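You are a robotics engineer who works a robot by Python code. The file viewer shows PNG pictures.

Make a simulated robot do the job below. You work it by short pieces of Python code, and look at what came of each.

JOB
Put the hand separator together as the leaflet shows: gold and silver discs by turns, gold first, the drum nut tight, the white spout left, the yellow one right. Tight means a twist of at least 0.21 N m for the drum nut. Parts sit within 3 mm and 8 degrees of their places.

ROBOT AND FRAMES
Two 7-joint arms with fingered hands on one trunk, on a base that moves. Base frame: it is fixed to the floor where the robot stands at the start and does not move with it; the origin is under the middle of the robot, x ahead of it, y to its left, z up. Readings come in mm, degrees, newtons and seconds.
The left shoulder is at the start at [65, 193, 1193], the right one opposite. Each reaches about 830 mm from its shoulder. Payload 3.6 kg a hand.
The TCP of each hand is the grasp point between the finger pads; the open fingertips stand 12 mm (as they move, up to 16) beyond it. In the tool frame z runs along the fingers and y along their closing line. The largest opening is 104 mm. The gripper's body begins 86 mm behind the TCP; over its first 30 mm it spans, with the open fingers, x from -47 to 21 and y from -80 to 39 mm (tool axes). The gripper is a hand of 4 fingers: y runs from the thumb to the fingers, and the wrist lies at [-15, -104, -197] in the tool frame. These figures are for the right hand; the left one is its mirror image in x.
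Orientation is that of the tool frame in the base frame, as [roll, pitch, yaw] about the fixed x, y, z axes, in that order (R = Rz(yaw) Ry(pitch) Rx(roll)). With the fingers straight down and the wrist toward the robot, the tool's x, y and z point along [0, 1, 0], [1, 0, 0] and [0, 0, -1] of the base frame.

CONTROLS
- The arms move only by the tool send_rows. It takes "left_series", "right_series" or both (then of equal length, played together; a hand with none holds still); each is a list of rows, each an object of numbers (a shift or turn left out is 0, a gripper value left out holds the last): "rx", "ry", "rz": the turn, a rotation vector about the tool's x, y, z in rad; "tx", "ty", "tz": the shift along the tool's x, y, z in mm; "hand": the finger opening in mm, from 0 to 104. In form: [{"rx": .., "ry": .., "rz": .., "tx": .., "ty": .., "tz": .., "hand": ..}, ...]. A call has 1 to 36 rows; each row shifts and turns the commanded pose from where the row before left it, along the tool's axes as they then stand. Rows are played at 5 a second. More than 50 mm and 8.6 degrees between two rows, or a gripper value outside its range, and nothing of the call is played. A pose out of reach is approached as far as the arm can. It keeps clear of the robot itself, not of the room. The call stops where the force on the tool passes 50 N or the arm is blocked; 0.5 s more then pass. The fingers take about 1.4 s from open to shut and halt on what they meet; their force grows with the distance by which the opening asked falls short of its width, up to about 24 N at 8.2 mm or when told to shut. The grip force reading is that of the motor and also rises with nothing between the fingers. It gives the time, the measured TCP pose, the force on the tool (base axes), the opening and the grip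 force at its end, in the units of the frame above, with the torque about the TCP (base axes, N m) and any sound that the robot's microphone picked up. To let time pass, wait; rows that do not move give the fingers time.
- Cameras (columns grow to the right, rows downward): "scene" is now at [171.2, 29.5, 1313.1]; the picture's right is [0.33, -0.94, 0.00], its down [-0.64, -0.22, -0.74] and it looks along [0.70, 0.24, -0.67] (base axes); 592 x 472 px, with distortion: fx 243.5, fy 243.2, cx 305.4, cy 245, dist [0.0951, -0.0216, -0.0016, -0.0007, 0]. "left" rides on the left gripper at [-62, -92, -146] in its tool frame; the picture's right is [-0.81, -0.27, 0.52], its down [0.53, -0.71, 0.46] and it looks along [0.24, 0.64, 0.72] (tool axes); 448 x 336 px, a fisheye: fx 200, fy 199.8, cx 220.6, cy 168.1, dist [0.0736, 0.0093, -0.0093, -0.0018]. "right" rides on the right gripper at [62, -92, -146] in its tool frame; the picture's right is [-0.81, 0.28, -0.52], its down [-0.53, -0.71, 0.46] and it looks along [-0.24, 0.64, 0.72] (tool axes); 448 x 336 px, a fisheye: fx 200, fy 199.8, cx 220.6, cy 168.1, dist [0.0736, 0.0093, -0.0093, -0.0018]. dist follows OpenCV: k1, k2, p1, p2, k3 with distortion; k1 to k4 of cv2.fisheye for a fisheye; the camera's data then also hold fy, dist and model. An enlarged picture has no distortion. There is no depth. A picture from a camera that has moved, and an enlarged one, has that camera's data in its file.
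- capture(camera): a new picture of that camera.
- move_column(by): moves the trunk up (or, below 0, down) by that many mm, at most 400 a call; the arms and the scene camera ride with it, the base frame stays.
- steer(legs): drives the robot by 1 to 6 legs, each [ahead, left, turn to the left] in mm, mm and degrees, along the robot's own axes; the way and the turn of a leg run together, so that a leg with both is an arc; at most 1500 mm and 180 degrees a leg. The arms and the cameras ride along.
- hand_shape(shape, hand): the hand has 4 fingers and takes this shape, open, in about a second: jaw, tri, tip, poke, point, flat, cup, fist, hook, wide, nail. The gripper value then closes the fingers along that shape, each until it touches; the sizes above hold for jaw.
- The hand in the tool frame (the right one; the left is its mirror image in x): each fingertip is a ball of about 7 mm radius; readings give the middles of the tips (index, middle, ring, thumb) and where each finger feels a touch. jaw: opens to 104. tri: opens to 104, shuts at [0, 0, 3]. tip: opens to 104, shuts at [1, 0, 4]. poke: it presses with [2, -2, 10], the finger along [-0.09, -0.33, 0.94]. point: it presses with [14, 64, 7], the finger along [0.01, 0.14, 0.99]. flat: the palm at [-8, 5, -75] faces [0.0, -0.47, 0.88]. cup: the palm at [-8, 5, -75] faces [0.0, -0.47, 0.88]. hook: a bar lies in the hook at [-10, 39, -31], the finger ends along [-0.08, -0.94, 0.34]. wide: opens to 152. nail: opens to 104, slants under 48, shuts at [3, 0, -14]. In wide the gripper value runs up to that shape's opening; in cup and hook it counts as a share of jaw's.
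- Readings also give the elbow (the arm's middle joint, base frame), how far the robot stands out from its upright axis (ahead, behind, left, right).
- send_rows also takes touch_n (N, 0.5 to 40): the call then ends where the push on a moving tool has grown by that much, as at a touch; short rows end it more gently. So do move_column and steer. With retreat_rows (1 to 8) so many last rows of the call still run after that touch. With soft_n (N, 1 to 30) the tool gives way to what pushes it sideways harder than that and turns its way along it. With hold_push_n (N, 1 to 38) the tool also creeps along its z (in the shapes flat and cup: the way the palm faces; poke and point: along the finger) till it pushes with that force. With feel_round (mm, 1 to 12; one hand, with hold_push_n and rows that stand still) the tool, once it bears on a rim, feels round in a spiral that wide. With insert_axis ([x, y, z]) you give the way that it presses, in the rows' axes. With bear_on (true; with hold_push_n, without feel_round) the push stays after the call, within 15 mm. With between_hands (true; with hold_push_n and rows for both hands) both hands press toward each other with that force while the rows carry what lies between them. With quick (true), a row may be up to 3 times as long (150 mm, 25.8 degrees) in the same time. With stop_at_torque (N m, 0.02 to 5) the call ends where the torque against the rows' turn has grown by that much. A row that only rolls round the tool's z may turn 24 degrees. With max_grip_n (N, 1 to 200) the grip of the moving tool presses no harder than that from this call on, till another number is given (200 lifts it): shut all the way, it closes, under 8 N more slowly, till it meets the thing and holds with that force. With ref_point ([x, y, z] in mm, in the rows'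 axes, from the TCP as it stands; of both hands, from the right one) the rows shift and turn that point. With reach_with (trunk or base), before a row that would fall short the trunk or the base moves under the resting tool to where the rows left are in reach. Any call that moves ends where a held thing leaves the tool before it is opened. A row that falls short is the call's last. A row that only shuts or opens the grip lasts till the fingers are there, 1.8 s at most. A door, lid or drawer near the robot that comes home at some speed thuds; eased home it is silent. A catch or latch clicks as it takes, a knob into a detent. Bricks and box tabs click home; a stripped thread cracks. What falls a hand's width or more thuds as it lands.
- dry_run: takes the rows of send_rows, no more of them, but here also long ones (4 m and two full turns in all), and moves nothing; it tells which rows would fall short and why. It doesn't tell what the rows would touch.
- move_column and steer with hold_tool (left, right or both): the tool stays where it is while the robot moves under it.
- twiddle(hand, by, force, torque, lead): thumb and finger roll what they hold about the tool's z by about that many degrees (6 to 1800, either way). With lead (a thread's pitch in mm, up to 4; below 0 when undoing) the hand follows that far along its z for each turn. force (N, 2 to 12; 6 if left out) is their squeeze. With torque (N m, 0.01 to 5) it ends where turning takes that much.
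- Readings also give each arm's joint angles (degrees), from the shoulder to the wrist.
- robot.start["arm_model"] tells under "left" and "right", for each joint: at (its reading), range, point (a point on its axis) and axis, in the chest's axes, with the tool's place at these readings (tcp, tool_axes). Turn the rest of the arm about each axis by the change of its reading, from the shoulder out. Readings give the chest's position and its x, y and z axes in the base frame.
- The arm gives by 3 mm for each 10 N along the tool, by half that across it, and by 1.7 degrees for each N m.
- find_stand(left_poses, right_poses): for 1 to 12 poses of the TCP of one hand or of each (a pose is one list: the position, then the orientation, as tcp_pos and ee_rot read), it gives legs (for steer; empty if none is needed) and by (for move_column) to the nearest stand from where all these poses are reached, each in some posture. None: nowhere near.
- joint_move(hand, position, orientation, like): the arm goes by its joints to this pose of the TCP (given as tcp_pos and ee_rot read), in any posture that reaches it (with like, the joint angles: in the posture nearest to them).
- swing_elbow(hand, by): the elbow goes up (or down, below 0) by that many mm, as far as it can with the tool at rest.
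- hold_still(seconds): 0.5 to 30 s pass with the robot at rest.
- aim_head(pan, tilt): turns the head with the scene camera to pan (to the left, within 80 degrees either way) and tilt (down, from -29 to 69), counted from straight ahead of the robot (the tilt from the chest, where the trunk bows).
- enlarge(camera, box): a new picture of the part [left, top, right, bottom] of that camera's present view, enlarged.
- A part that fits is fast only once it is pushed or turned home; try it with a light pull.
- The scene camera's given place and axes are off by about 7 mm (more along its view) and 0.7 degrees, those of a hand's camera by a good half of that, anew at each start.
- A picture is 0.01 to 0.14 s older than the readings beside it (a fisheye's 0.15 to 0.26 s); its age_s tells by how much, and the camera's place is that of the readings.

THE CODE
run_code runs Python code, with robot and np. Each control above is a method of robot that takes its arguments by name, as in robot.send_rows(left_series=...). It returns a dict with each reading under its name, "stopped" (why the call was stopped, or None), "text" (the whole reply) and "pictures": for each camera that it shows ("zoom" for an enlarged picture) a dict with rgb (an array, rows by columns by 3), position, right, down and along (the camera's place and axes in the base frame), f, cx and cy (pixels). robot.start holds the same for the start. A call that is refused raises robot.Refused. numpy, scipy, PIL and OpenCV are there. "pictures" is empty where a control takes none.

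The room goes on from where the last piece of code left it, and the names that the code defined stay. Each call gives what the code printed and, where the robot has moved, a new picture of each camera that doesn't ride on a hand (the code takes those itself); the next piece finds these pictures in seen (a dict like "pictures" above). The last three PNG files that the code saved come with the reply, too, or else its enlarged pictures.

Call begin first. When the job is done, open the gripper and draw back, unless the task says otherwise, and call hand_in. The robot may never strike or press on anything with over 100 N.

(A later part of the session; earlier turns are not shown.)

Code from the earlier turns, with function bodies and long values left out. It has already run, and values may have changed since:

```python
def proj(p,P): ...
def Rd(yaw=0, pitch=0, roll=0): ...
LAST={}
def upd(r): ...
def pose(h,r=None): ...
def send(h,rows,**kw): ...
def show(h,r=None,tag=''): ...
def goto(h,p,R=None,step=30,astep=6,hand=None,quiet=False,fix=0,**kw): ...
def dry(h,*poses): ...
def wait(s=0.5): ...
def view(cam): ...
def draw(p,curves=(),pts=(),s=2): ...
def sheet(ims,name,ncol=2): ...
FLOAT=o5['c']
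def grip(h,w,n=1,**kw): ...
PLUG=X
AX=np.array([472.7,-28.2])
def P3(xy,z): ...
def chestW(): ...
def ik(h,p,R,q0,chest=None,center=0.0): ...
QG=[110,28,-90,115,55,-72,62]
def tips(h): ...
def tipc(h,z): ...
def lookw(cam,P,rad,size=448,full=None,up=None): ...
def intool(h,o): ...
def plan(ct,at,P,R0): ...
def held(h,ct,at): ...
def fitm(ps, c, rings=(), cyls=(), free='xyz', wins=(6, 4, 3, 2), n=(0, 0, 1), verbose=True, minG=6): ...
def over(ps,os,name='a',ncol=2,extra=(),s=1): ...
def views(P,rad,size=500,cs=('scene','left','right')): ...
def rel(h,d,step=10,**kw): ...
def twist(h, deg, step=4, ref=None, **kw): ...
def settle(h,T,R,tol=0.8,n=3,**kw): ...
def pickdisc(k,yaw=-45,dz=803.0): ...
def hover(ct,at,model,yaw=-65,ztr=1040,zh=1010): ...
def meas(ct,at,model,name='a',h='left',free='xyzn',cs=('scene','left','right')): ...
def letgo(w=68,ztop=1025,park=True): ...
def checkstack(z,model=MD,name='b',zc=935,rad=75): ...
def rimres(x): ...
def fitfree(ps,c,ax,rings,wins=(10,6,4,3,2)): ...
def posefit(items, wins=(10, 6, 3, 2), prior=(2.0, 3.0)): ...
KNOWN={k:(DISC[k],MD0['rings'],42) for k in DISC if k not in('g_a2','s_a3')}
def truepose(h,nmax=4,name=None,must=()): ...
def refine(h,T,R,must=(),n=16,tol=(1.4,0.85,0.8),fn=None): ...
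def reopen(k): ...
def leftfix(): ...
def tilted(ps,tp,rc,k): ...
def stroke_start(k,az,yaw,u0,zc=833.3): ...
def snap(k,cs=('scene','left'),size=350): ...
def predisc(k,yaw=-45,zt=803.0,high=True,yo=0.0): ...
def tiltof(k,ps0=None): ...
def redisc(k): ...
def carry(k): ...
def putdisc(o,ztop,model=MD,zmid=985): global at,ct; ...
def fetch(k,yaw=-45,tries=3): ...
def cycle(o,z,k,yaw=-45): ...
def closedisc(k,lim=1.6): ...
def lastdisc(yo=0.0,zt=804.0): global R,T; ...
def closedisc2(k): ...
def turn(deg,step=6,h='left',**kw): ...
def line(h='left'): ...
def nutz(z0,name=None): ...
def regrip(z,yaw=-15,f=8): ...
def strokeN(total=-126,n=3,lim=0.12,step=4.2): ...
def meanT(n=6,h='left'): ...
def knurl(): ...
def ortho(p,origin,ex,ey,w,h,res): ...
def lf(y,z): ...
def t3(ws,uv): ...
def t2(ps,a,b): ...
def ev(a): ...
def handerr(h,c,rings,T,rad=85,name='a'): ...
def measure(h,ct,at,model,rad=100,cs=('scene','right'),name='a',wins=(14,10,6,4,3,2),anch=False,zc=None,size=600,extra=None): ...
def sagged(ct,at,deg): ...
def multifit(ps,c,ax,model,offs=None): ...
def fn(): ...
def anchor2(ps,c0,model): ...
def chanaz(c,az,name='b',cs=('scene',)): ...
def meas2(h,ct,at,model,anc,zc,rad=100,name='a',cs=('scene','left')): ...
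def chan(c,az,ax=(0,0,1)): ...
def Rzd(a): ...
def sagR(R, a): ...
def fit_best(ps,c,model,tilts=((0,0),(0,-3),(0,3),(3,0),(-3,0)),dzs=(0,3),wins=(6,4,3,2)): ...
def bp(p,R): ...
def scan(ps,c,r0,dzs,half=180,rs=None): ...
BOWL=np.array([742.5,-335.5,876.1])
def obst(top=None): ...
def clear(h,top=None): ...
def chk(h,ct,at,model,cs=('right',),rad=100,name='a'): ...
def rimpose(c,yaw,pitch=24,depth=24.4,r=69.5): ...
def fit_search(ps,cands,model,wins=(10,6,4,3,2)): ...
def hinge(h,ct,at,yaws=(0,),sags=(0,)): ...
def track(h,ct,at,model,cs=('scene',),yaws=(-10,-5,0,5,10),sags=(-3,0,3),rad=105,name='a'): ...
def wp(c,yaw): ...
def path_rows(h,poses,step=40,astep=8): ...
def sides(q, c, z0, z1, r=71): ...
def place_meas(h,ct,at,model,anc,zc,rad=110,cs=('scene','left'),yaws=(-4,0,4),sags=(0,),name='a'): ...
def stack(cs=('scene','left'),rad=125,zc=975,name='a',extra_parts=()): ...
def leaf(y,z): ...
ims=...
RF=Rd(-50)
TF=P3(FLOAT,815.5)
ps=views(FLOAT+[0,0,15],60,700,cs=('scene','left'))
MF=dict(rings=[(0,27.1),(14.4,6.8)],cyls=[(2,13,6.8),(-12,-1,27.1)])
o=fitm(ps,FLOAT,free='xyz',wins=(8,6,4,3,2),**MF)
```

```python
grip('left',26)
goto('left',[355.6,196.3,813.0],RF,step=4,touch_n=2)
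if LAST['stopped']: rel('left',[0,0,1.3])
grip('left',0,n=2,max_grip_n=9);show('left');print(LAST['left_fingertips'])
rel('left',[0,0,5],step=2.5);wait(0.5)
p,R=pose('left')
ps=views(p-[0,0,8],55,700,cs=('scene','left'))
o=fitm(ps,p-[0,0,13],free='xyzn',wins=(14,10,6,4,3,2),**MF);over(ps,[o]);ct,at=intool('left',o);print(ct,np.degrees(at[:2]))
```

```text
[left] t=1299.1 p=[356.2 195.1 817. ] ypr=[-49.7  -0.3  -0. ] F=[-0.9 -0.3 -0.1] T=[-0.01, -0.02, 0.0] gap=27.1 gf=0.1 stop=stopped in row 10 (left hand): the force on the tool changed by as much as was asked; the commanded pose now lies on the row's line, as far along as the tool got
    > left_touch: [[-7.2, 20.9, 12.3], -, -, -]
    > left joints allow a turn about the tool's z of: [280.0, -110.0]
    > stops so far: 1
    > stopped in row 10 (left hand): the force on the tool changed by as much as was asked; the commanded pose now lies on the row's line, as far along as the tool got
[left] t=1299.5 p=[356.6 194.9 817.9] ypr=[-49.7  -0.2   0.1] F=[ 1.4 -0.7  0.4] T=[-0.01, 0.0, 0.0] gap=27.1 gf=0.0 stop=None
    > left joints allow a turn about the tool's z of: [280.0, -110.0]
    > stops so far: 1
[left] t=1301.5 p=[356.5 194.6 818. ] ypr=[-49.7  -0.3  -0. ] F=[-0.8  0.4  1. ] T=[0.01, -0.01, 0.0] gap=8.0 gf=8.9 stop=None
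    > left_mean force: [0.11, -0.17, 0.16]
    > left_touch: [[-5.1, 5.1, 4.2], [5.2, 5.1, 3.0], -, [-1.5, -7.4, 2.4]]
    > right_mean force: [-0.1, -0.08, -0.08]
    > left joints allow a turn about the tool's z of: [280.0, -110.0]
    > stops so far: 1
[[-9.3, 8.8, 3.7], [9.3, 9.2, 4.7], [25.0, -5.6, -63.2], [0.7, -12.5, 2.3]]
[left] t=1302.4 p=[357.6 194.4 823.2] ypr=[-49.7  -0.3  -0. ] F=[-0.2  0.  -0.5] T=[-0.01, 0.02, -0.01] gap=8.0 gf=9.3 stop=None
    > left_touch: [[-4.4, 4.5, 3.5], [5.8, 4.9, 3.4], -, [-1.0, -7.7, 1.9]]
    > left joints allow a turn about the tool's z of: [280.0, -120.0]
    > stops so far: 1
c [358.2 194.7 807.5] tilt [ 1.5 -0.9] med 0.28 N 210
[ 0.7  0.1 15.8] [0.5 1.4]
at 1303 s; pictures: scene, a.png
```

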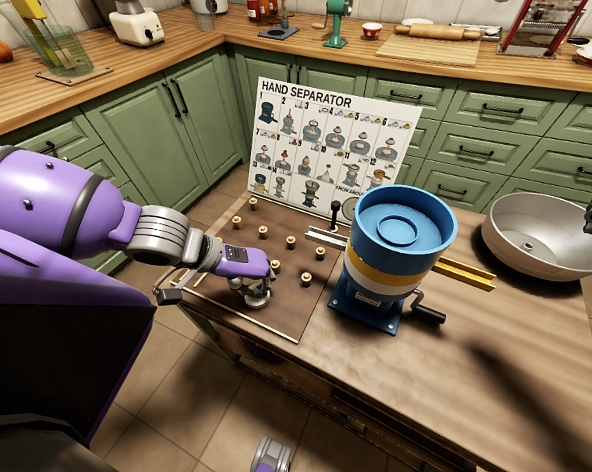

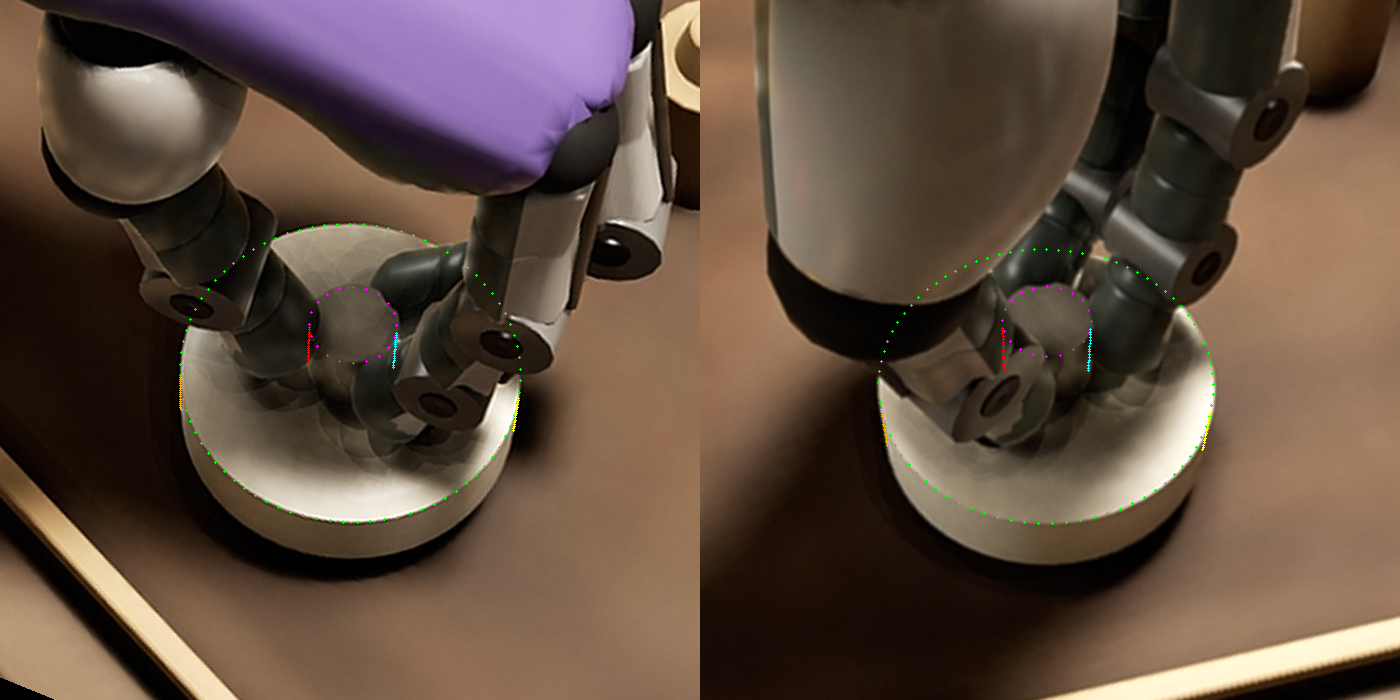

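```python
rel('left',[0,0,-7],step=2,touch_n=2)
grip('left',19,n=1);show('left')
r=send('left',[{}]*5,hold_push_n=4);show('left')
r=send('left',[{'hand':0.},{},{}],hold_push_n=4,max_grip_n=9);show('left');print(LAST['left_fingertips'])
rel('left',[0,0,6],step=2);wait(0.5)
p,R=pose('left')
ps=views(p-[0,0,8],55,700,cs=('scene','left'))
o=fitm(ps,p-[0,0,13],free='xyzn',wins=(14,10,6,4,3,2),**MF);over(ps,[o]);ct,at=intool('left',o);print(ct,np.degrees(at[:2]))
```

```text
[left] t=1304.7 p=[356.9 195.3 817.5] ypr=[-49.7  -0.2   0.1] F=[ 0.  -0.4  1.7] T=[-0.0, -0.02, 0.0] gap=8.1 gf=8.6 stop=stopped in row 4 (left hand): the force on the tool changed by as much as was asked; the commanded pose now lies on the row's line, as far along as the tool got
    > left_touch: [[-5.2, 5.4, 2.9], [4.9, 4.8, 3.8], -, [-0.6, -7.2, 2.2]]
    > left joints allow a turn about the tool's z of: [280.0, -110.0]
    > stops so far: 1
    > stopped in row 4 (left hand): the force on the tool changed by as much as was asked; the commanded pose now lies on the row's line, as far along as the tool got
[left] t=1306.2 p=[356.8 195.4 817.2] ypr=[-49.7  -0.3  -0. ] F=[-0.9  0.2  1. ] T=[0.0, 0.01, -0.01] gap=19.9 gf=0.2 stop=None
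    > left_mean force: [-0.08, -0.17, 0.97]
    > left_touch: [[-5.8, 15.4, 12.3], -, -, [-4.4, -21.4, 11.7]]
    > right_mean force: [-0.06, -0.08, -0.05]
    > left joints allow a turn about the tool's z of: [280.0, -110.0]
    > stops so far: 1
[left] t=1307.7 p=[358.3 194.3 817. ] ypr=[-49.7  -0.3  -0. ] F=[0.2 0.6 1.7] T=[-0.03, -0.01, 0.0] gap=17.7 gf=0.2 stop=None
    > left_mean force: [-0.12, 0.28, 3.64]
    > left_touch: [[-6.6, 15.0, 11.7], -, -, -]
    > right_mean force: [0.03, -0.11, 0.04]
    > left joints allow a turn about the tool's z of: [280.0, -110.0]
    > stops so far: 1
[left] t=1309.0 p=[356.5 195.5 815.9] ypr=[-49.7  -0.3  -0. ] F=[0.5 0.2 3. ] T=[-0.03, 0.02, -0.01] gap=7.3 gf=8.8 stop=None
    > left_mean force: [0.03, 0.11, 4.15]
    > left_touch: [[-5.0, 5.0, 7.0], [5.8, 4.2, 4.1], -, [-0.8, -9.0, 3.1]]
    > right_mean force: [-0.14, -0.3, 0.27]
    > left joints allow a turn about the tool's z of: [280.0, -110.0]
    > stops so far: 1
[[-9.2, 7.8, 4.3], [8.3, 8.2, 4.2], [25.2, -7.0, -58.3], [-0.4, -14.4, 1.8]]
[left] t=1310.1 p=[357.6 195.6 822. ] ypr=[-49.7  -0.3  -0. ] F=[ 0.2 -0.   0. ] T=[0.02, 0.01, -0.01] gap=5.4 gf=9.2 stop=None
    > left_touch: [[-5.1, 3.5, 4.2], [6.1, 3.7, 4.3], -, [-0.9, -8.5, 2.9]]
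    > left joints allow a turn about the tool's z of: [280.0, -120.0]
    > stops so far: 1
c [358.6 196.6 804.2] tilt [-0.1 -0.6] med 0.35 N 177
[ 1.4 -0.1 17.8] [-0.5  0.1]
at 1311 s; pictures: scene, a.png
```

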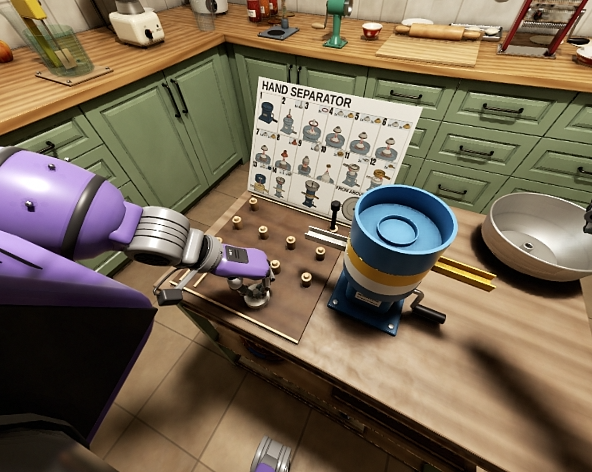

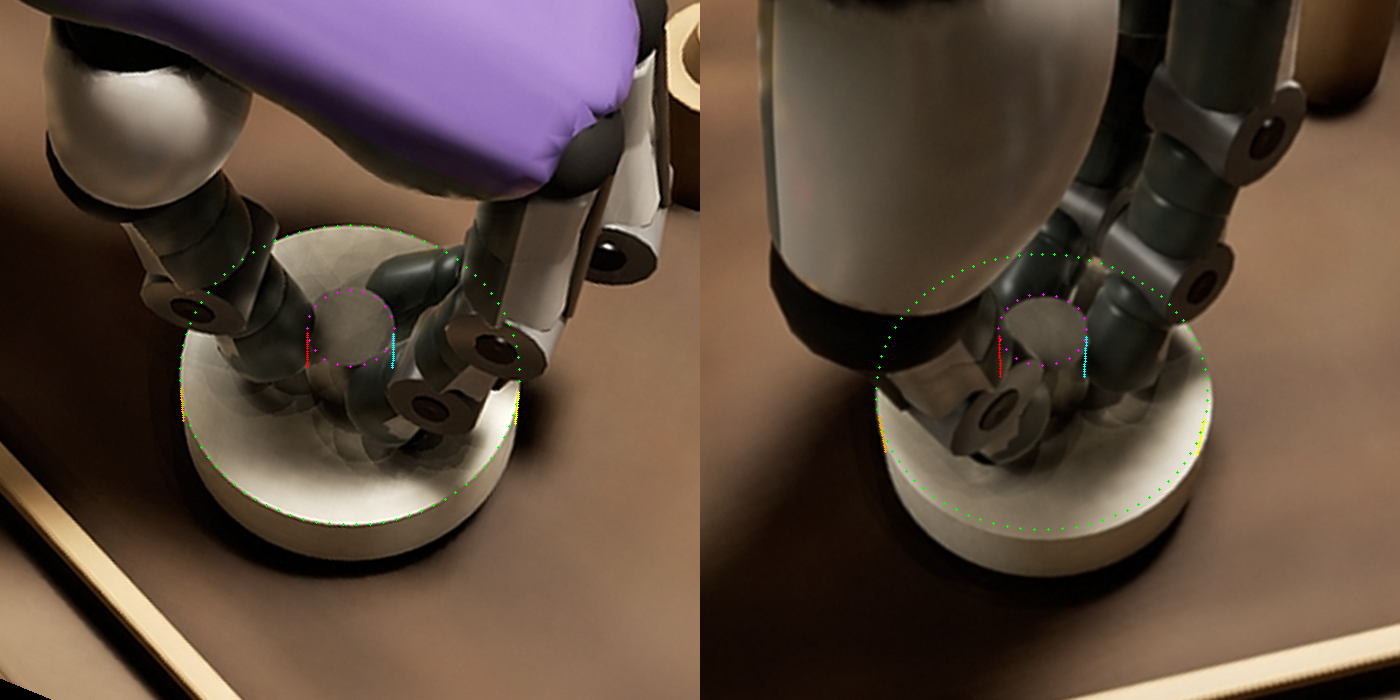

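```python
def ownfit(h,ct,at,model,rad=45,name='a',free='xyzn'):
    c,ax=held(h,ct,at);q=lookw(h,c+[0,0,4],rad,700)
    oo=fitm(q,c,n=ax,free=free,wins=(14,10,6,4,3,2),verbose=False,**model);a,b=intool(h,oo)
    print('t',LAST['clock'],'tool',a,np.degrees(b[:2]),'N',oo['N'],'%.2f'%oo['med'],LAST[h+'_finger_gap'],[l for l in LAST['text'].split('\n') if l.startswith(h+'_touch')]);over([q],[oo],name);return a,b
MF2=dict(rings=[(0,27.1),(14.4,6.8),(-14,27.1,50)],cyls=[(-12,-1,27.1)])
ct,at=ownfit('left',np.array([1,-1,14.]),at,MF2)
p,R=pose('left')
for k in range(2):
    pts=[(p+[-10,8,1],R),(p+[8,10,0],Rzd(-4)@R),(p+[0,0,2],R),(p,R)]*3
    send('left',path_rows('left',pts));wait(0.5);ct,at=ownfit('left',ct,at,MF2)
print(LAST['left_fingertips'])
```

```text
t 1310.7 tool [-0.1 -1.6 16.1] [-1.6 -1.4] N 107 0.25 6.0 ['left_touch: [[-4.4, 3.0, 3.9], [6.4, 2.8, 3.7], -, [-1.2, -8.0, 2.4]]']
t 1313.9 tool [-1.  -2.3 14.8] [-1.7 -1.1] N 104 0.22 6.0 ['left_touch: [[-6.7, 3.2, 4.1], [6.4, 3.3, 4.2], -, [0.1, -7.8, 2.8]]']
t 1317.3 tool [-2.  -1.9 13.5] [-1.2 -0.8] N 107 0.18 6.7 ['left_touch: [[-5.6, 3.1, 3.3], [6.2, 3.1, 3.7], -, [0.5, -8.0, 3.0]]']
[[-9.5, 6.3, 2.6], [9.1, 7.7, 3.9], [25.3, -3.8, -65.7], [0.3, -12.9, 3.2]]
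at 1317 s; pictures: scene, a.png
```

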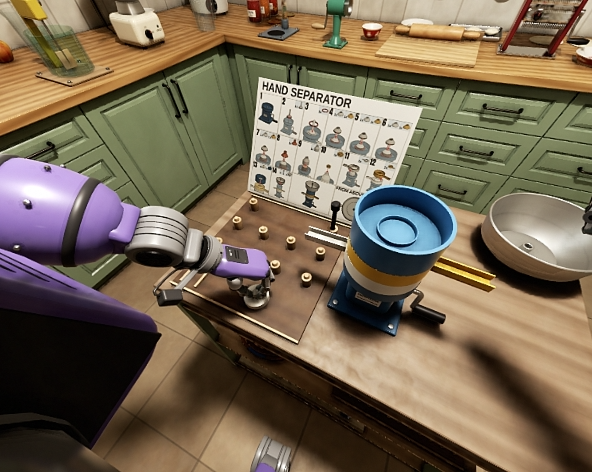

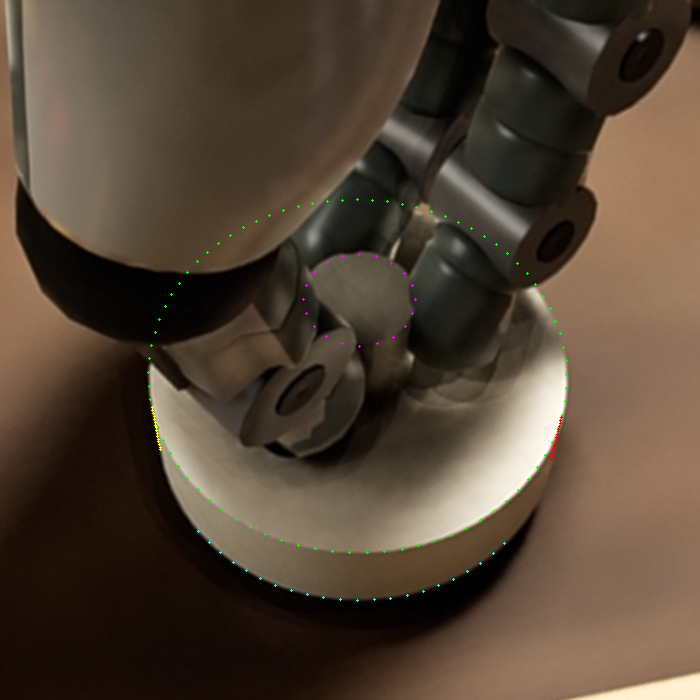

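```python
p,R=pose('left')
rows=path_rows('left',[(p+[0,0,40],R),(P3(p,1000),R),([400,130,1088],Rd(-52)),(P3(AX,1088),Rd(-55))],25,4);print(len(rows))
send('left',rows);show('left');upd(robot.aim_head(pan=3,tilt=48))
ct,at=ownfit('left',ct,at,MF2)
CC=np.array([472.6,-28.8,1037.0]);MCA=dict(rings=[(0,71),(0,66),(-29.2,31),(-29.2,29)])
T_,R_=plan(ct,at,P3(CC,1034),pose('left')[1]);goto('left',T_,R_,step=10,touch_n=3);wait(0.5)
def float_meas():
    c,ax=held('left',ct,at);ps=anchor2(views(P3(CC,1020),85,700,cs=('scene','right','left')),CC,MCA)
    o=fitm(ps,c,n=ax,free='xyzn',wins=(10,6,4,3,2),**MF2);oa=fitm(ps,CC,free='xyz',wins=(2,),**MCA);over(ps,[o,oa],ncol=3);print('bottom off',(o['c']-14*o['ax']-oa['c']+[0,0,37]));return o,oa
o,oa=float_meas()
```

```text
20
[left] t=1321.8 p=[ 470.8  -27.7 1088.6] ypr=[-54.8  -0.1   0.2] F=[-0.5 -0.   0.3] T=[-0.02, 0.0, -0.01] gap=6.1 gf=9.4 stop=None
    > left_touch: [[-6.1, 3.1, 3.0], [6.8, 3.9, 4.2], -, [-1.4, -7.9, 3.0]]
    > left joints allow a turn about the tool's z of: [50.0, -40.0]
    > stops so far: 1
t 1323.0 tool [-0.6 -0.3 14.9] [-0.5  0.9] N 110 0.24 5.5 ['left_touch: [[-4.7, 2.9, 3.9], [5.4, 4.6, 4.7], -, [-0.7, -8.0, 3.4]]']
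[left] t=1325.1 p=[ 472.8  -28.8 1047.8] ypr=[-54.8   0.8  -0.3] F=[-1.1 -0.4 -0.1] T=[0.0, 0.03, 0.0] gap=5.5 gf=9.2 stop=None
    > left_touch: [[-5.5, 3.5, 4.5], [4.5, 3.8, 3.9], -, [-1.4, -7.7, 3.0]]
    > left joints allow a turn about the tool's z of: [60.0, -40.0]
    > stops so far: 1
anchor [([0.3, 0.4, 0.3], 237), ([-1.2, 1.0, 0.5], 248), ([-0.4, 0.0, -0.3], 208)]
c [ 472.1  -29.  1034.5] tilt [-0.1 -0.1] med 0.29 N 339
c [ 472.5  -28.8 1037.1] tilt [0. 0.] med 0.32 N 632
bottom off [-0.4 -0.2 20.4]
at 1326 s; pictures: scene
```

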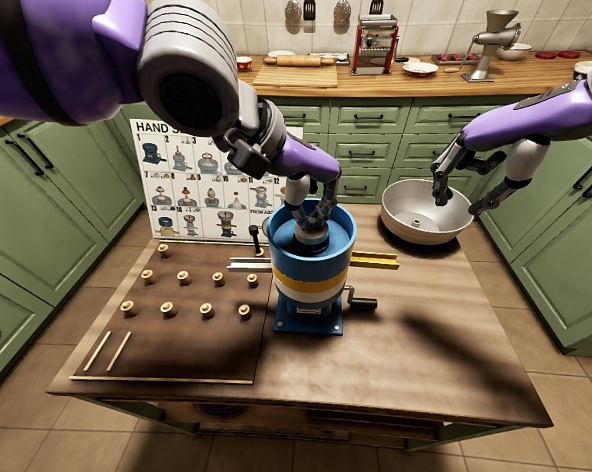

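```python
def float_meas():
    c,ax=held('left',ct,at);ps=anchor2(views(P3(CC,1015),85,640,cs=('scene','right','left')),CC,MCA)
    o=fitm(ps,c,n=ax,free='xyzn',wins=(8,6,4,3,2),**MF2);oa=fitm(ps,CC,free='xyz',wins=(2,),**MCA);over(ps,[o,oa],ncol=3);d=o['c']-14*o['ax']-oa['c']+[0,0,37];print('bottom off',d);return o,d
ct,at=intool('left',o)
rel('left',[0.3,0.2,-10],step=4,touch_n=2);wait(0.5)
o,d=float_meas()
```

```text
[left] t=1326.7 p=[ 474.2  -29.8 1037.1] ypr=[-54.8   0.8  -0.3] F=[-0.3  0.2 -0.9] T=[0.01, -0.03, 0.02] gap=6.0 gf=9.1 stop=None
    > left_touch: [[-5.0, 3.1, 3.5], [5.4, 4.6, 5.6], -, [-0.8, -8.9, 2.6]]
    > left joints allow a turn about the tool's z of: [60.0, -40.0]
    > stops so far: 1
anchor [([0.3, 0.3, 0.3], 235), ([-1.2, 1.0, 0.5], 256), ([0.1, 0.7, -0.1], 213)]
c [ 473.4  -28.9 1024.2] tilt [-0.9 -0.7] med 0.48 N 353
c [ 472.5  -28.8 1037.1] tilt [0. 0.] med 0.26 N 695
bottom off [ 1.1  0.1 10.2]
at 1327 s; pictures: scene, a.png
```

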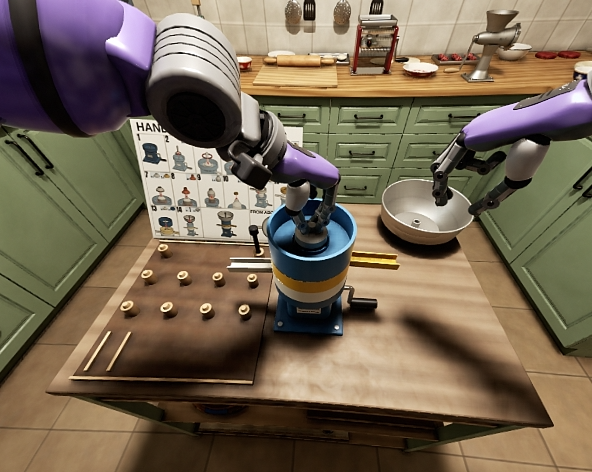

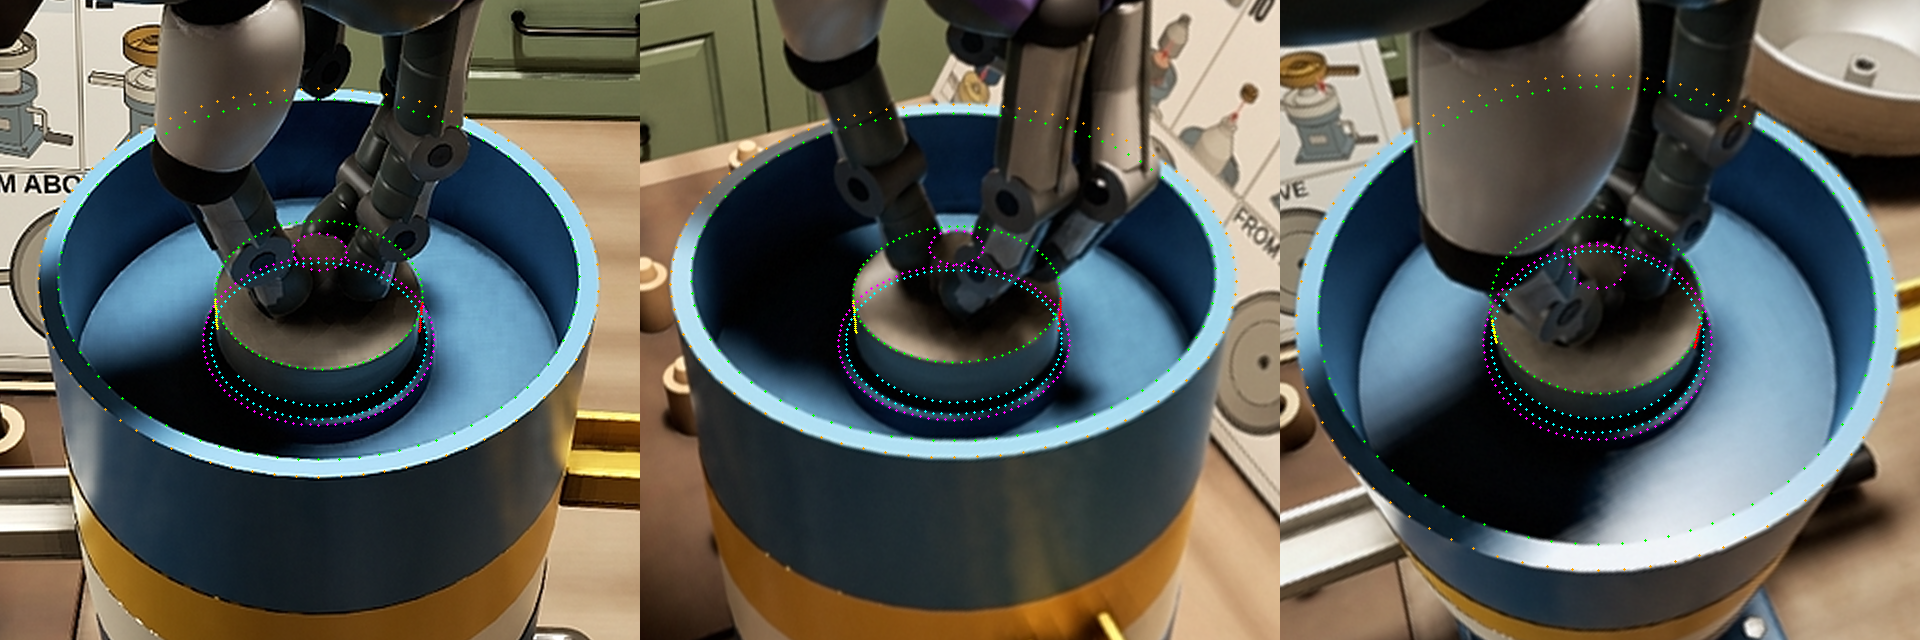

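```python
ct,at=intool('left',o)
rel('left',[-0.9,0.2,-9.0],step=2.3,touch_n=1.8);wait(0.5)
MF2=dict(rings=[(0,27.1),(14.4,6.8)],cyls=[(-5,-1,27.1)])
o,d=float_meas()
```

```text
[left] t=1328.4 p=[ 472.7  -29.5 1030.4] ypr=[-54.8   0.8  -0.3] F=[ 1.4 -0.   0.6] T=[-0.01, -0.02, 0.02] gap=4.1 gf=9.0 stop=None
    > left_touch: [[-5.6, 2.4, 4.1], [6.5, 3.0, 4.1], -, [0.6, -7.8, 3.2]]
    > left joints allow a turn about the tool's z of: [60.0, -40.0]
    > stops so far: 1
anchor [([0.3, 0.3, 0.3], 242), ([-1.2, 1.0, 0.5], 262), ([-0.3, 1.2, -0.4], 224)]
c [ 472.2  -28.8 1015.3] tilt [ 0.1 -0.7] med 0.27 N 286
c [ 472.5  -28.8 1037.1] tilt [0. 0.] med 0.28 N 673
bottom off [-0.4  0.2  1.2]
at 1329 s; pictures: scene, a.png
```

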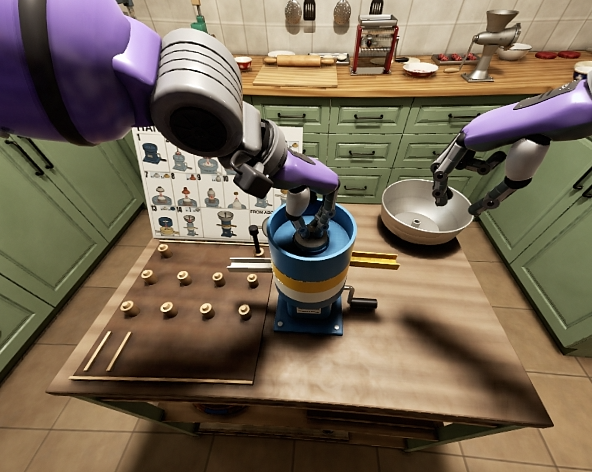

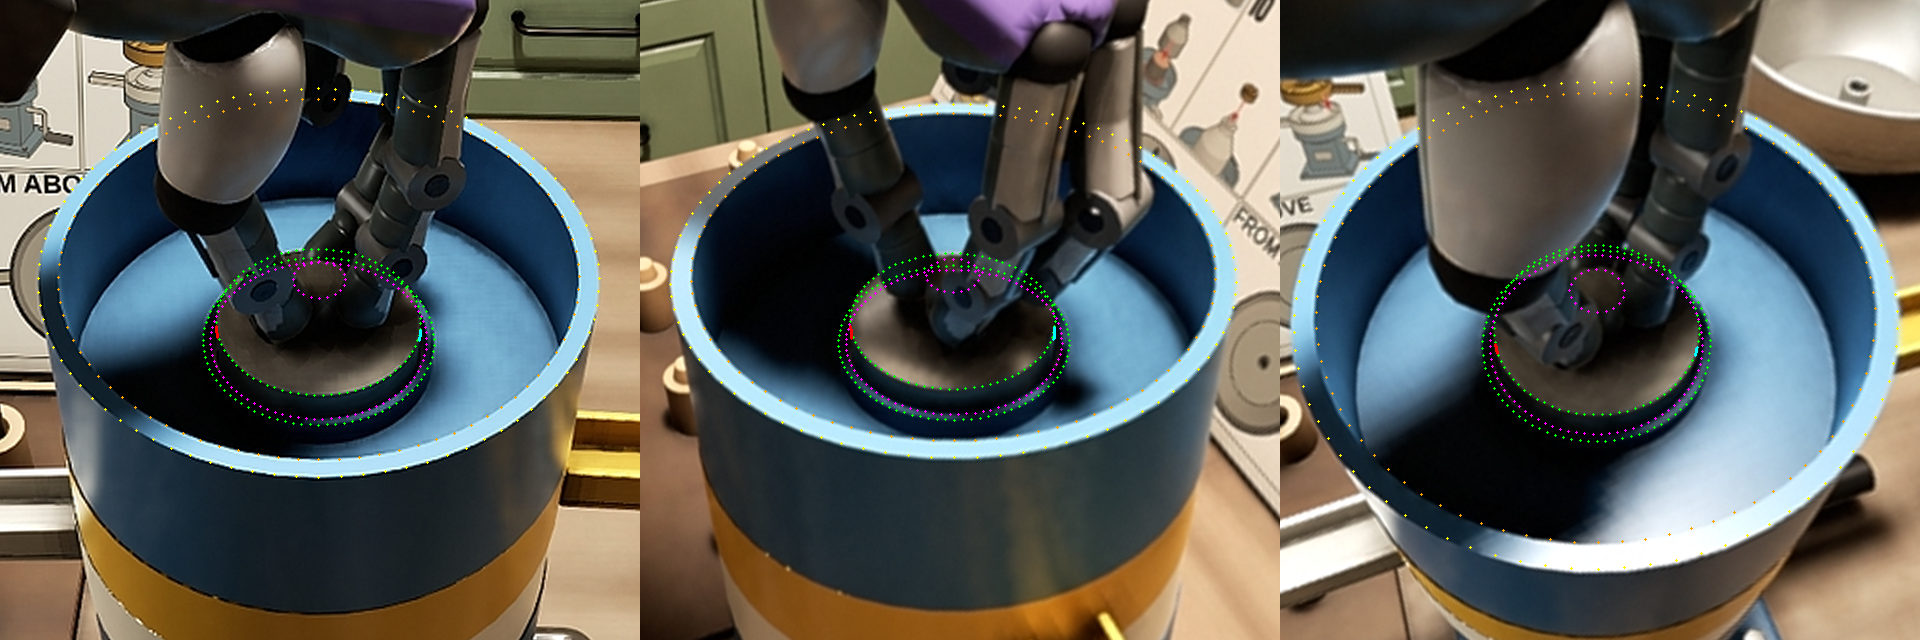

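```python
ct,at=intool('left',o)
rel('left',[0,0,-1.6],step=1,touch_n=1.5)
grip('left',0,n=1,max_grip_n=3);grip('left',15,n=1);grip('left',26,n=1);show('left')
rel('left',[0,0,60],step=8)
goto('left',[450,150,1100],Rd(-55));wait(0.5)
ps=anchor2(views(P3(CC,1015),85,640,cs=('scene','right','left')),CC,MCA)
o=fitm(ps,P3(CC,1014),free='xyzn',wins=(8,6,4,3,2),**MF2);oa=fitm(ps,CC,free='xyz',wins=(2,),**MCA);over(ps,[o],ncol=3);print(o['c']-oa['c'])
```

```text
[left] t=1330.0 p=[ 472.8  -29.5 1030.1] ypr=[-54.8   0.8  -0.3] F=[-0.1  0.  -0.3] T=[0.02, -0.0, 0.0] gap=4.1 gf=9.2 stop=stopped in row 2 (left hand): the force on the tool changed by as much as was asked; the commanded pose now lies on the row's line, as far along as the tool got
    > left_touch: [[-4.9, 1.7, 3.6], [5.8, 3.3, 4.3], -, [0.2, -8.1, 3.3]]
    > left joints allow a turn about the tool's z of: [60.0, -40.0]
    > stops so far: 1
    > stopped in row 2 (left hand): the force on the tool changed by as much as was asked; the commanded pose now lies on the row's line, as far along as the tool got
[left] t=1333.8 p=[ 472.8  -29.6 1029.9] ypr=[-54.8   0.8  -0.3] F=[-0.2  0.3 -0.1] T=[0.01, -0.03, -0.02] gap=26.2 gf=0.1 stop=None
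    > left_mean force: [-0.15, 0.08, -0.04]
    > right_mean force: [0.13, -0.1, 0.04]
    > left joints allow a turn about the tool's z of: [60.0, -40.0]
    > stops so far: 1
[left] t=1335.9 p=[ 473.5  -28.5 1089.4] ypr=[-54.8   0.8  -0.3] F=[ 0.1 -0.3  0.2] T=[-0.03, 0.02, 0.01] gap=26.0 gf=0.0 stop=None
    > left joints allow a turn about the tool's z of: [50.0, -40.0]
    > stops so far: 1
[left] t=1337.8 p=[ 449.   151.7 1099.6] ypr=[-55.4   0.1  -0.2] F=[-0.4 -0.2  0.8] T=[-0.03, -0.03, 0.01] gap=26.0 gf=0.0 stop=None
    > left joints allow a turn about the tool's z of: [150.0, -150.0]
    > stops so far: 1
anchor [([0.3, 0.4, 0.3], 292), ([-1.2, 1.0, 0.4], 287), ([0.7, 0.6, -0.2], 287)]
c [ 473.1  -29.7 1015. ] tilt [-0.1 -0.2] med 0.24 N 370
c [ 472.6  -28.8 1037. ] tilt [0. 0.] med 0.25 N 858
[  0.5  -0.9 -22. ]
at 1338 s; pictures: scene, a.png
```

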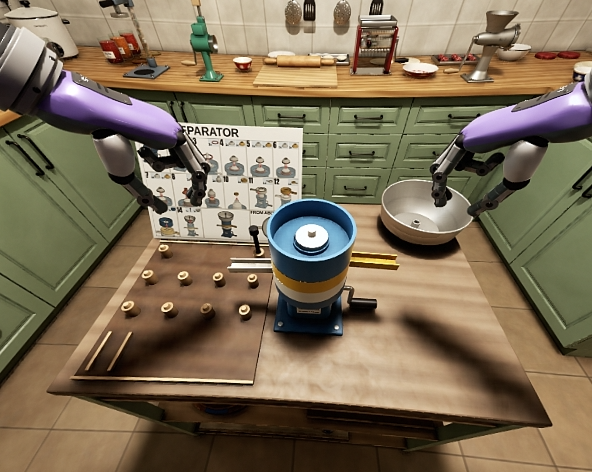

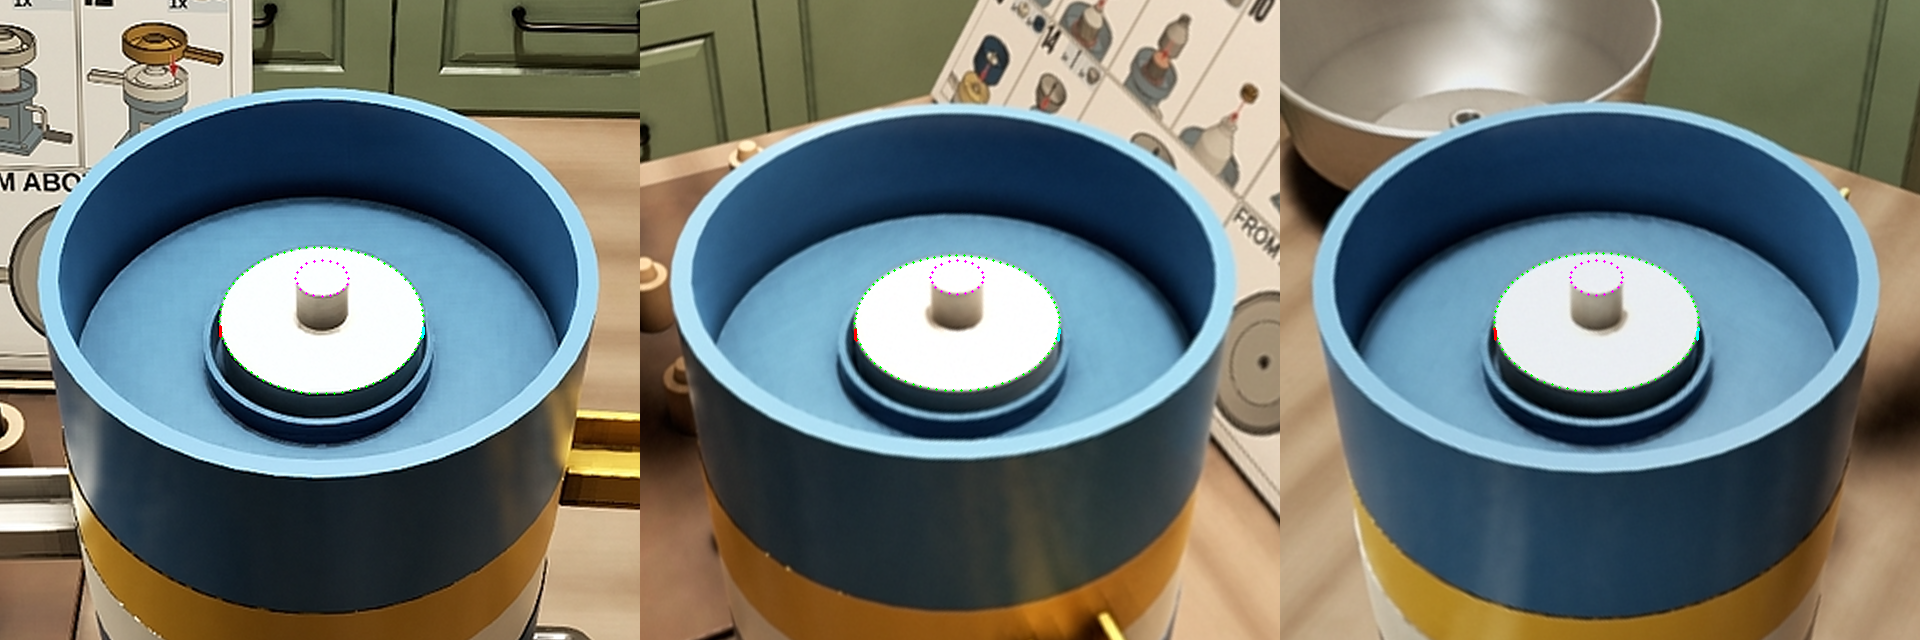

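```python
def edge_profile(cam,zs,r=71,c=None):
    c=np.array(AX[:2]) if c is None else np.array(c[:2]);f=view(cam);v=c-f['position'][:2];D=np.linalg.norm(v);v/=D;n=np.array([-v[1],v[0]]);res={};ims=[]
    for s in (1,-1):
        u=-v*(r/D)+s*n*np.sqrt(1-(r/D)**2)
        for nm,z0,z1 in zs:
            P=P3(c+r*u,(z0+z1)/2);q=lookw(cam,P,22,330,full=f)
            cv=np.array([P3(c+r*u,z) for z in np.linspace(z0,z1,14)])
            # profile along the outward normal, averaged along the line
            ts=np.arange(-4,4.01,0.1);pr=[]
            img=q['rgb'].astype(float)
            from scipy.ndimage import map_coordinates
            for t in ts:
                uv=proj(q,cv+t*np.array([*u,0]));pr.append([map_coordinates(img[...,k],[uv[:,1],uv[:,0]],order=1).mean() for k in range(3)])
            g=np.linalg.norm(np.gradient(np.array(pr),axis=0),axis=1);k=np.argmax(g);w=np.clip(g-0.6*g[k],0,None)*(np.abs(ts-ts[k])<1.0)
            res.setdefault(nm,[]).append(float((w*ts).sum()/w.sum()));ims.append(draw(q,[cv],s=1))
    base=(res[zs[0][0]][0]-res[zs[0][0]][1])/2
    print(cam,'along',np.round(n,2),{k:(round((a-b)/2-base,2),round((a+b)/2,2)) for k,(a,b) in res.items()});return ims
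ZS=[('hous',896,915),('white',936,949),('yellow',970,981),('cham',988,1005),('chamtop',1015,1033)]
ims=edge_profile('scene',ZS);sheet(ims,'a',5)
ims=edge_profile('left',ZS);sheet(ims,'b',5)
ims=edge_profile('right',ZS);sheet(ims,'c',5)
```

```text
scene along [-0.  1.] {'hous': (0.0, -0.04), 'white': (0.49, 0.19), 'yellow': (-0.21, 0.03), 'cham': (-0.28, -0.15), 'chamtop': (-0.46, -0.0)}
left along [0.9 0.5] {'hous': (0.0, 0.01), 'white': (0.44, 0.41), 'yellow': (-0.31, -0.09), 'cham': (-0.11, 0.01), 'chamtop': (-0.09, 0.01)}
right along [-0.9  0.4] {'hous': (0.0, 0.02), 'white': (0.55, -0.32), 'yellow': (0.21, -0.25), 'cham': (-0.34, 0.19), 'chamtop': (-1.71, 0.67)}
at 1338 s; pictures: a.png, b.png, c.png
```

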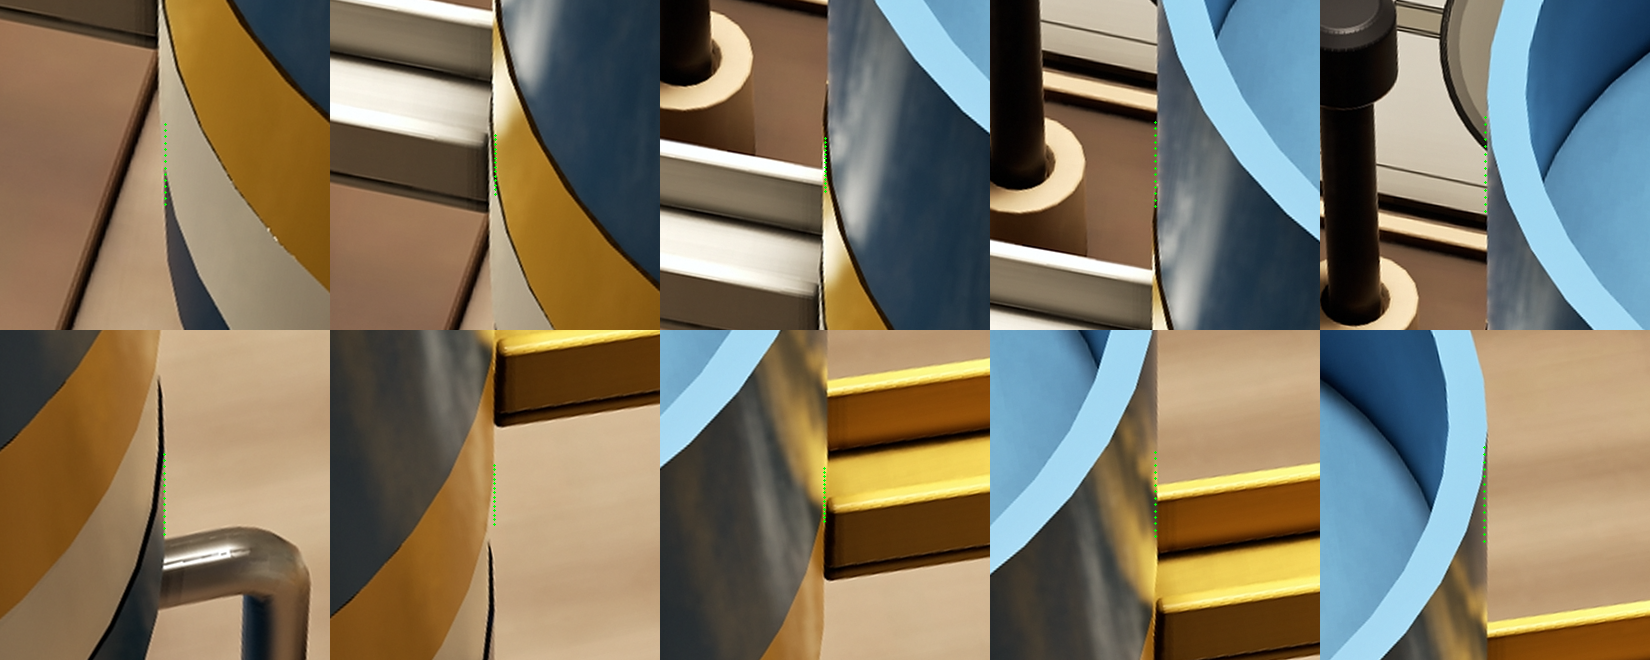

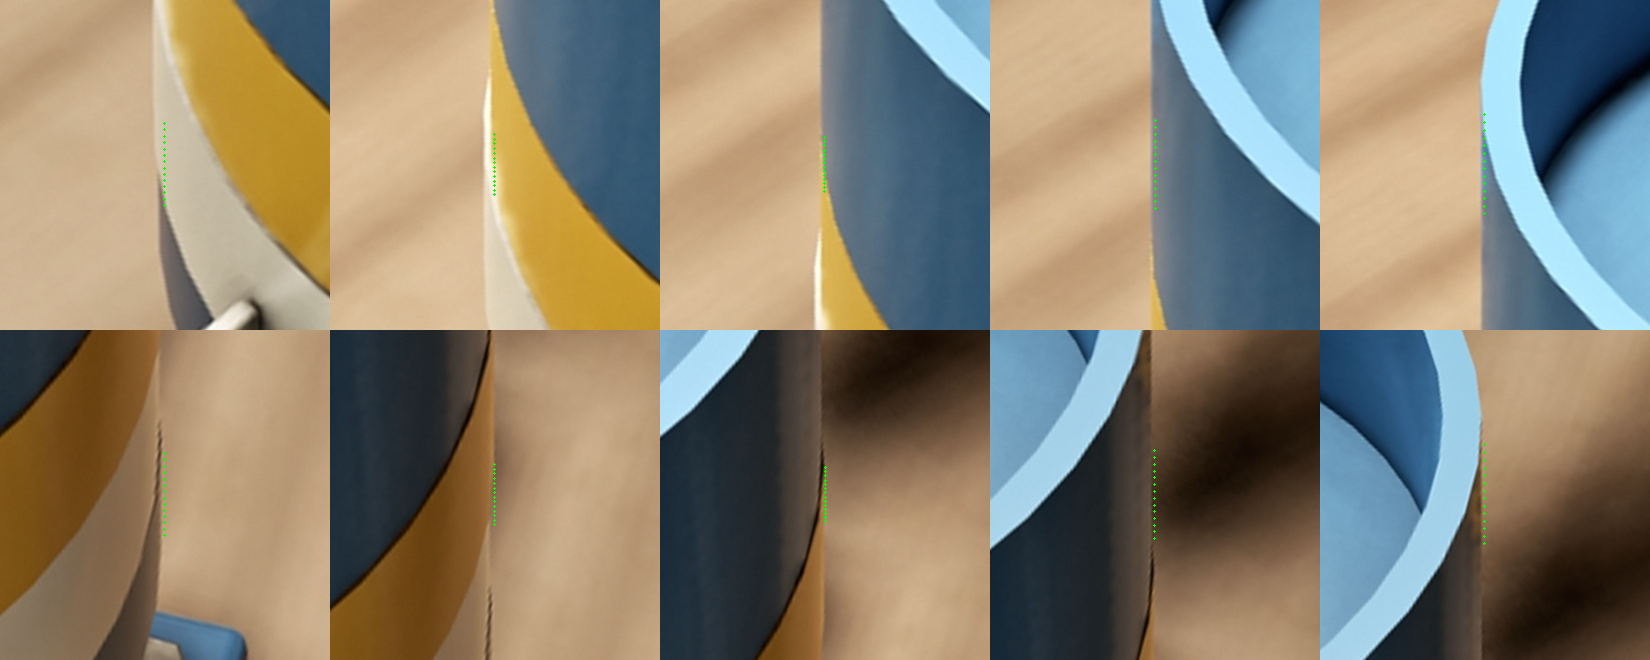

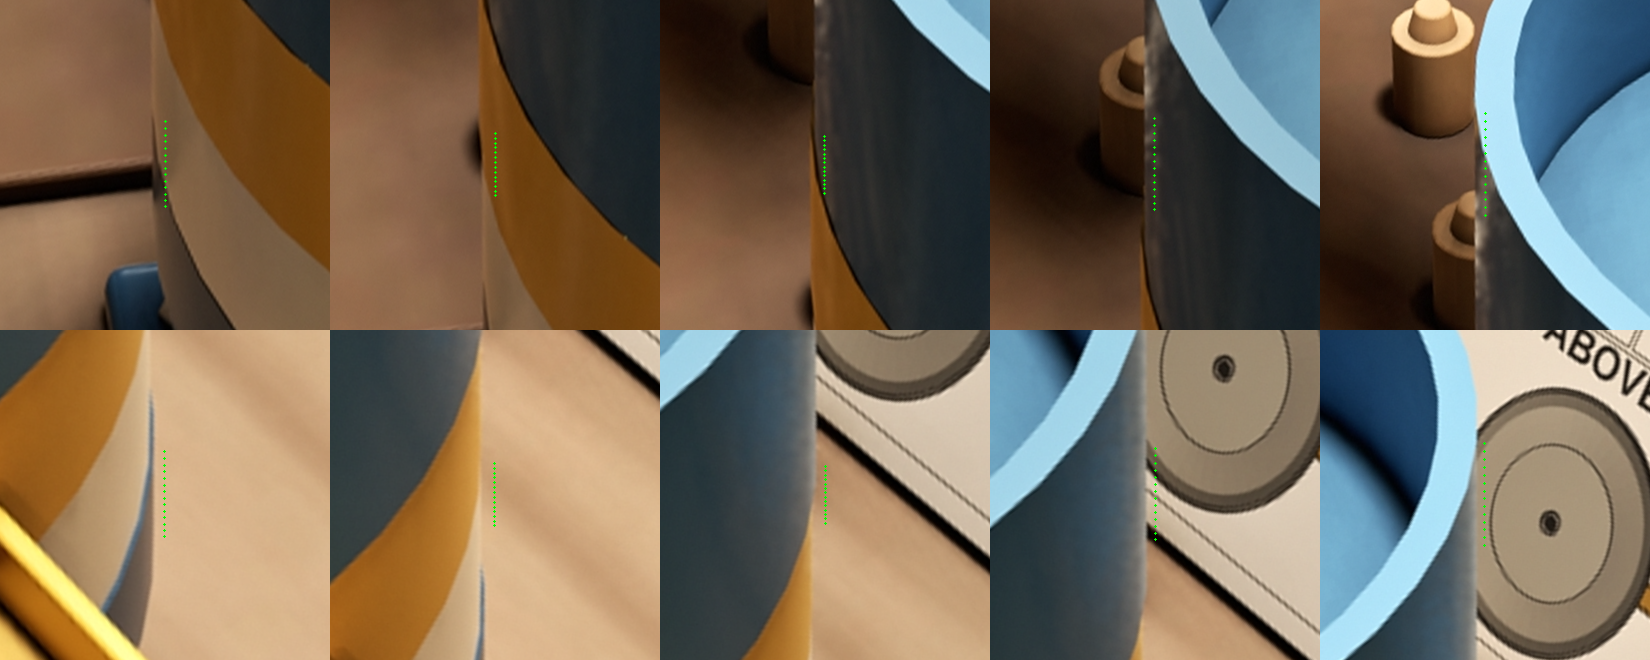

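```python
wait(0.5);show('right');show('left');print(LAST['right_shape'],LAST['left_shape'],chestW()[0])
CC=np.array([472.7,-28.5,1037.0])
for y in (0,15,30):
    q,e,mg,el=ik('right',P3(BOWL,799),Rd(y),QG,center=1);print('pick',y,np.round(q),round(e,1),round(mg),np.round(el))
for z in (1050,1085):
    for y in (40,55,70):
        q,e,mg,el=ik('right',P3(AX,z),Rd(y),QG,center=1);print('sep',z,y,np.round(q),round(e,1),round(mg),np.round(el))
print(dry('right',(P3(BOWL,950),Rd(10)),(P3(BOWL,797),Rd(10)),(P3(BOWL,900),Rd(10)),([640,-300,1080],Rd(30)),(P3(AX,1085),Rd(55)),(P3(AX,1050),Rd(55))))
```

```text
[right] t=1338.8 p=[ 471.3 -228.2 1090.7] ypr=[50.1  0.2 -0.2] F=[ 0.5 -0.5 -0.3] T=[0.03, 0.04, -0.01] gap=23.3 gf=0.0 stop=None
    > left_mean force: [0.23, 0.15, 0.04]
    > right_mean force: [-0.08, -0.31, -0.26]
    > stops so far: 1
[left] t=1338.8 p=[ 449.3  151.4 1099.6] ypr=[-55.4  -0.   -0.2] F=[-0.3  0.2 -0.3] T=[-0.0, -0.03, 0.0] gap=26.0 gf=0.1 stop=None
    > left_mean force: [0.23, 0.15, 0.04]
    > right_mean force: [-0.08, -0.31, -0.26]
    > stops so far: 1
tri tri [  70.8  -39.2 1211.6]
pick 0 [ 93.  23. -84.  25.  82. -34.   3.] 0.0 23 [ 367. -329. 1095.]
pick 15 [ 92.  22. -80.  18. 102. -37. -32.] 11.1 16 [ 378. -288. 1096.]
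pick 30 [ 90.  25. -74.  22. 108. -43. -51.] 36.2 20 [ 378. -291. 1097.]
sep 1050 40 [118.  36. -85. 123.  68. -70.  51.] 0.0 21 [ 358. -392. 1221.]
sep 1050 55 [116.  38. -83. 119.  77. -64.  29.] 0.0 25 [ 353. -401. 1212.]
sep 1050 70 [115.  38. -81. 114.  89. -61.   7.] 0.0 30 [ 353. -401. 1205.]
sep 1085 40 [122.  36. -82. 121.  74. -72.  49.] 0.0 23 [ 357. -390. 1241.]
sep 1085 55 [120.  37. -80. 117.  82. -66.  28.] 0.0 27 [ 354. -398. 1230.]
sep 1085 70 [118.  37. -78. 112.  93. -65.   6.] 0.0 32 [ 355. -398. 1221.]
right hand would fall short: row 3 (row 3: the arm is stretched; short by 6.0 mm and 0.0 degrees; another posture of the arm reaches the last pose; with reach_with the robot looks for a place from which the rows are in reach)
right fingertips at the last pose, as now bent (base frame): [[716.0, 373.0, 1045.0], [732.0, 365.0, 1045.0], [735.0, 335.0, 1105.0], [707.0, 334.0, 1046.0]]
at 1339 s; pictures: scene
```

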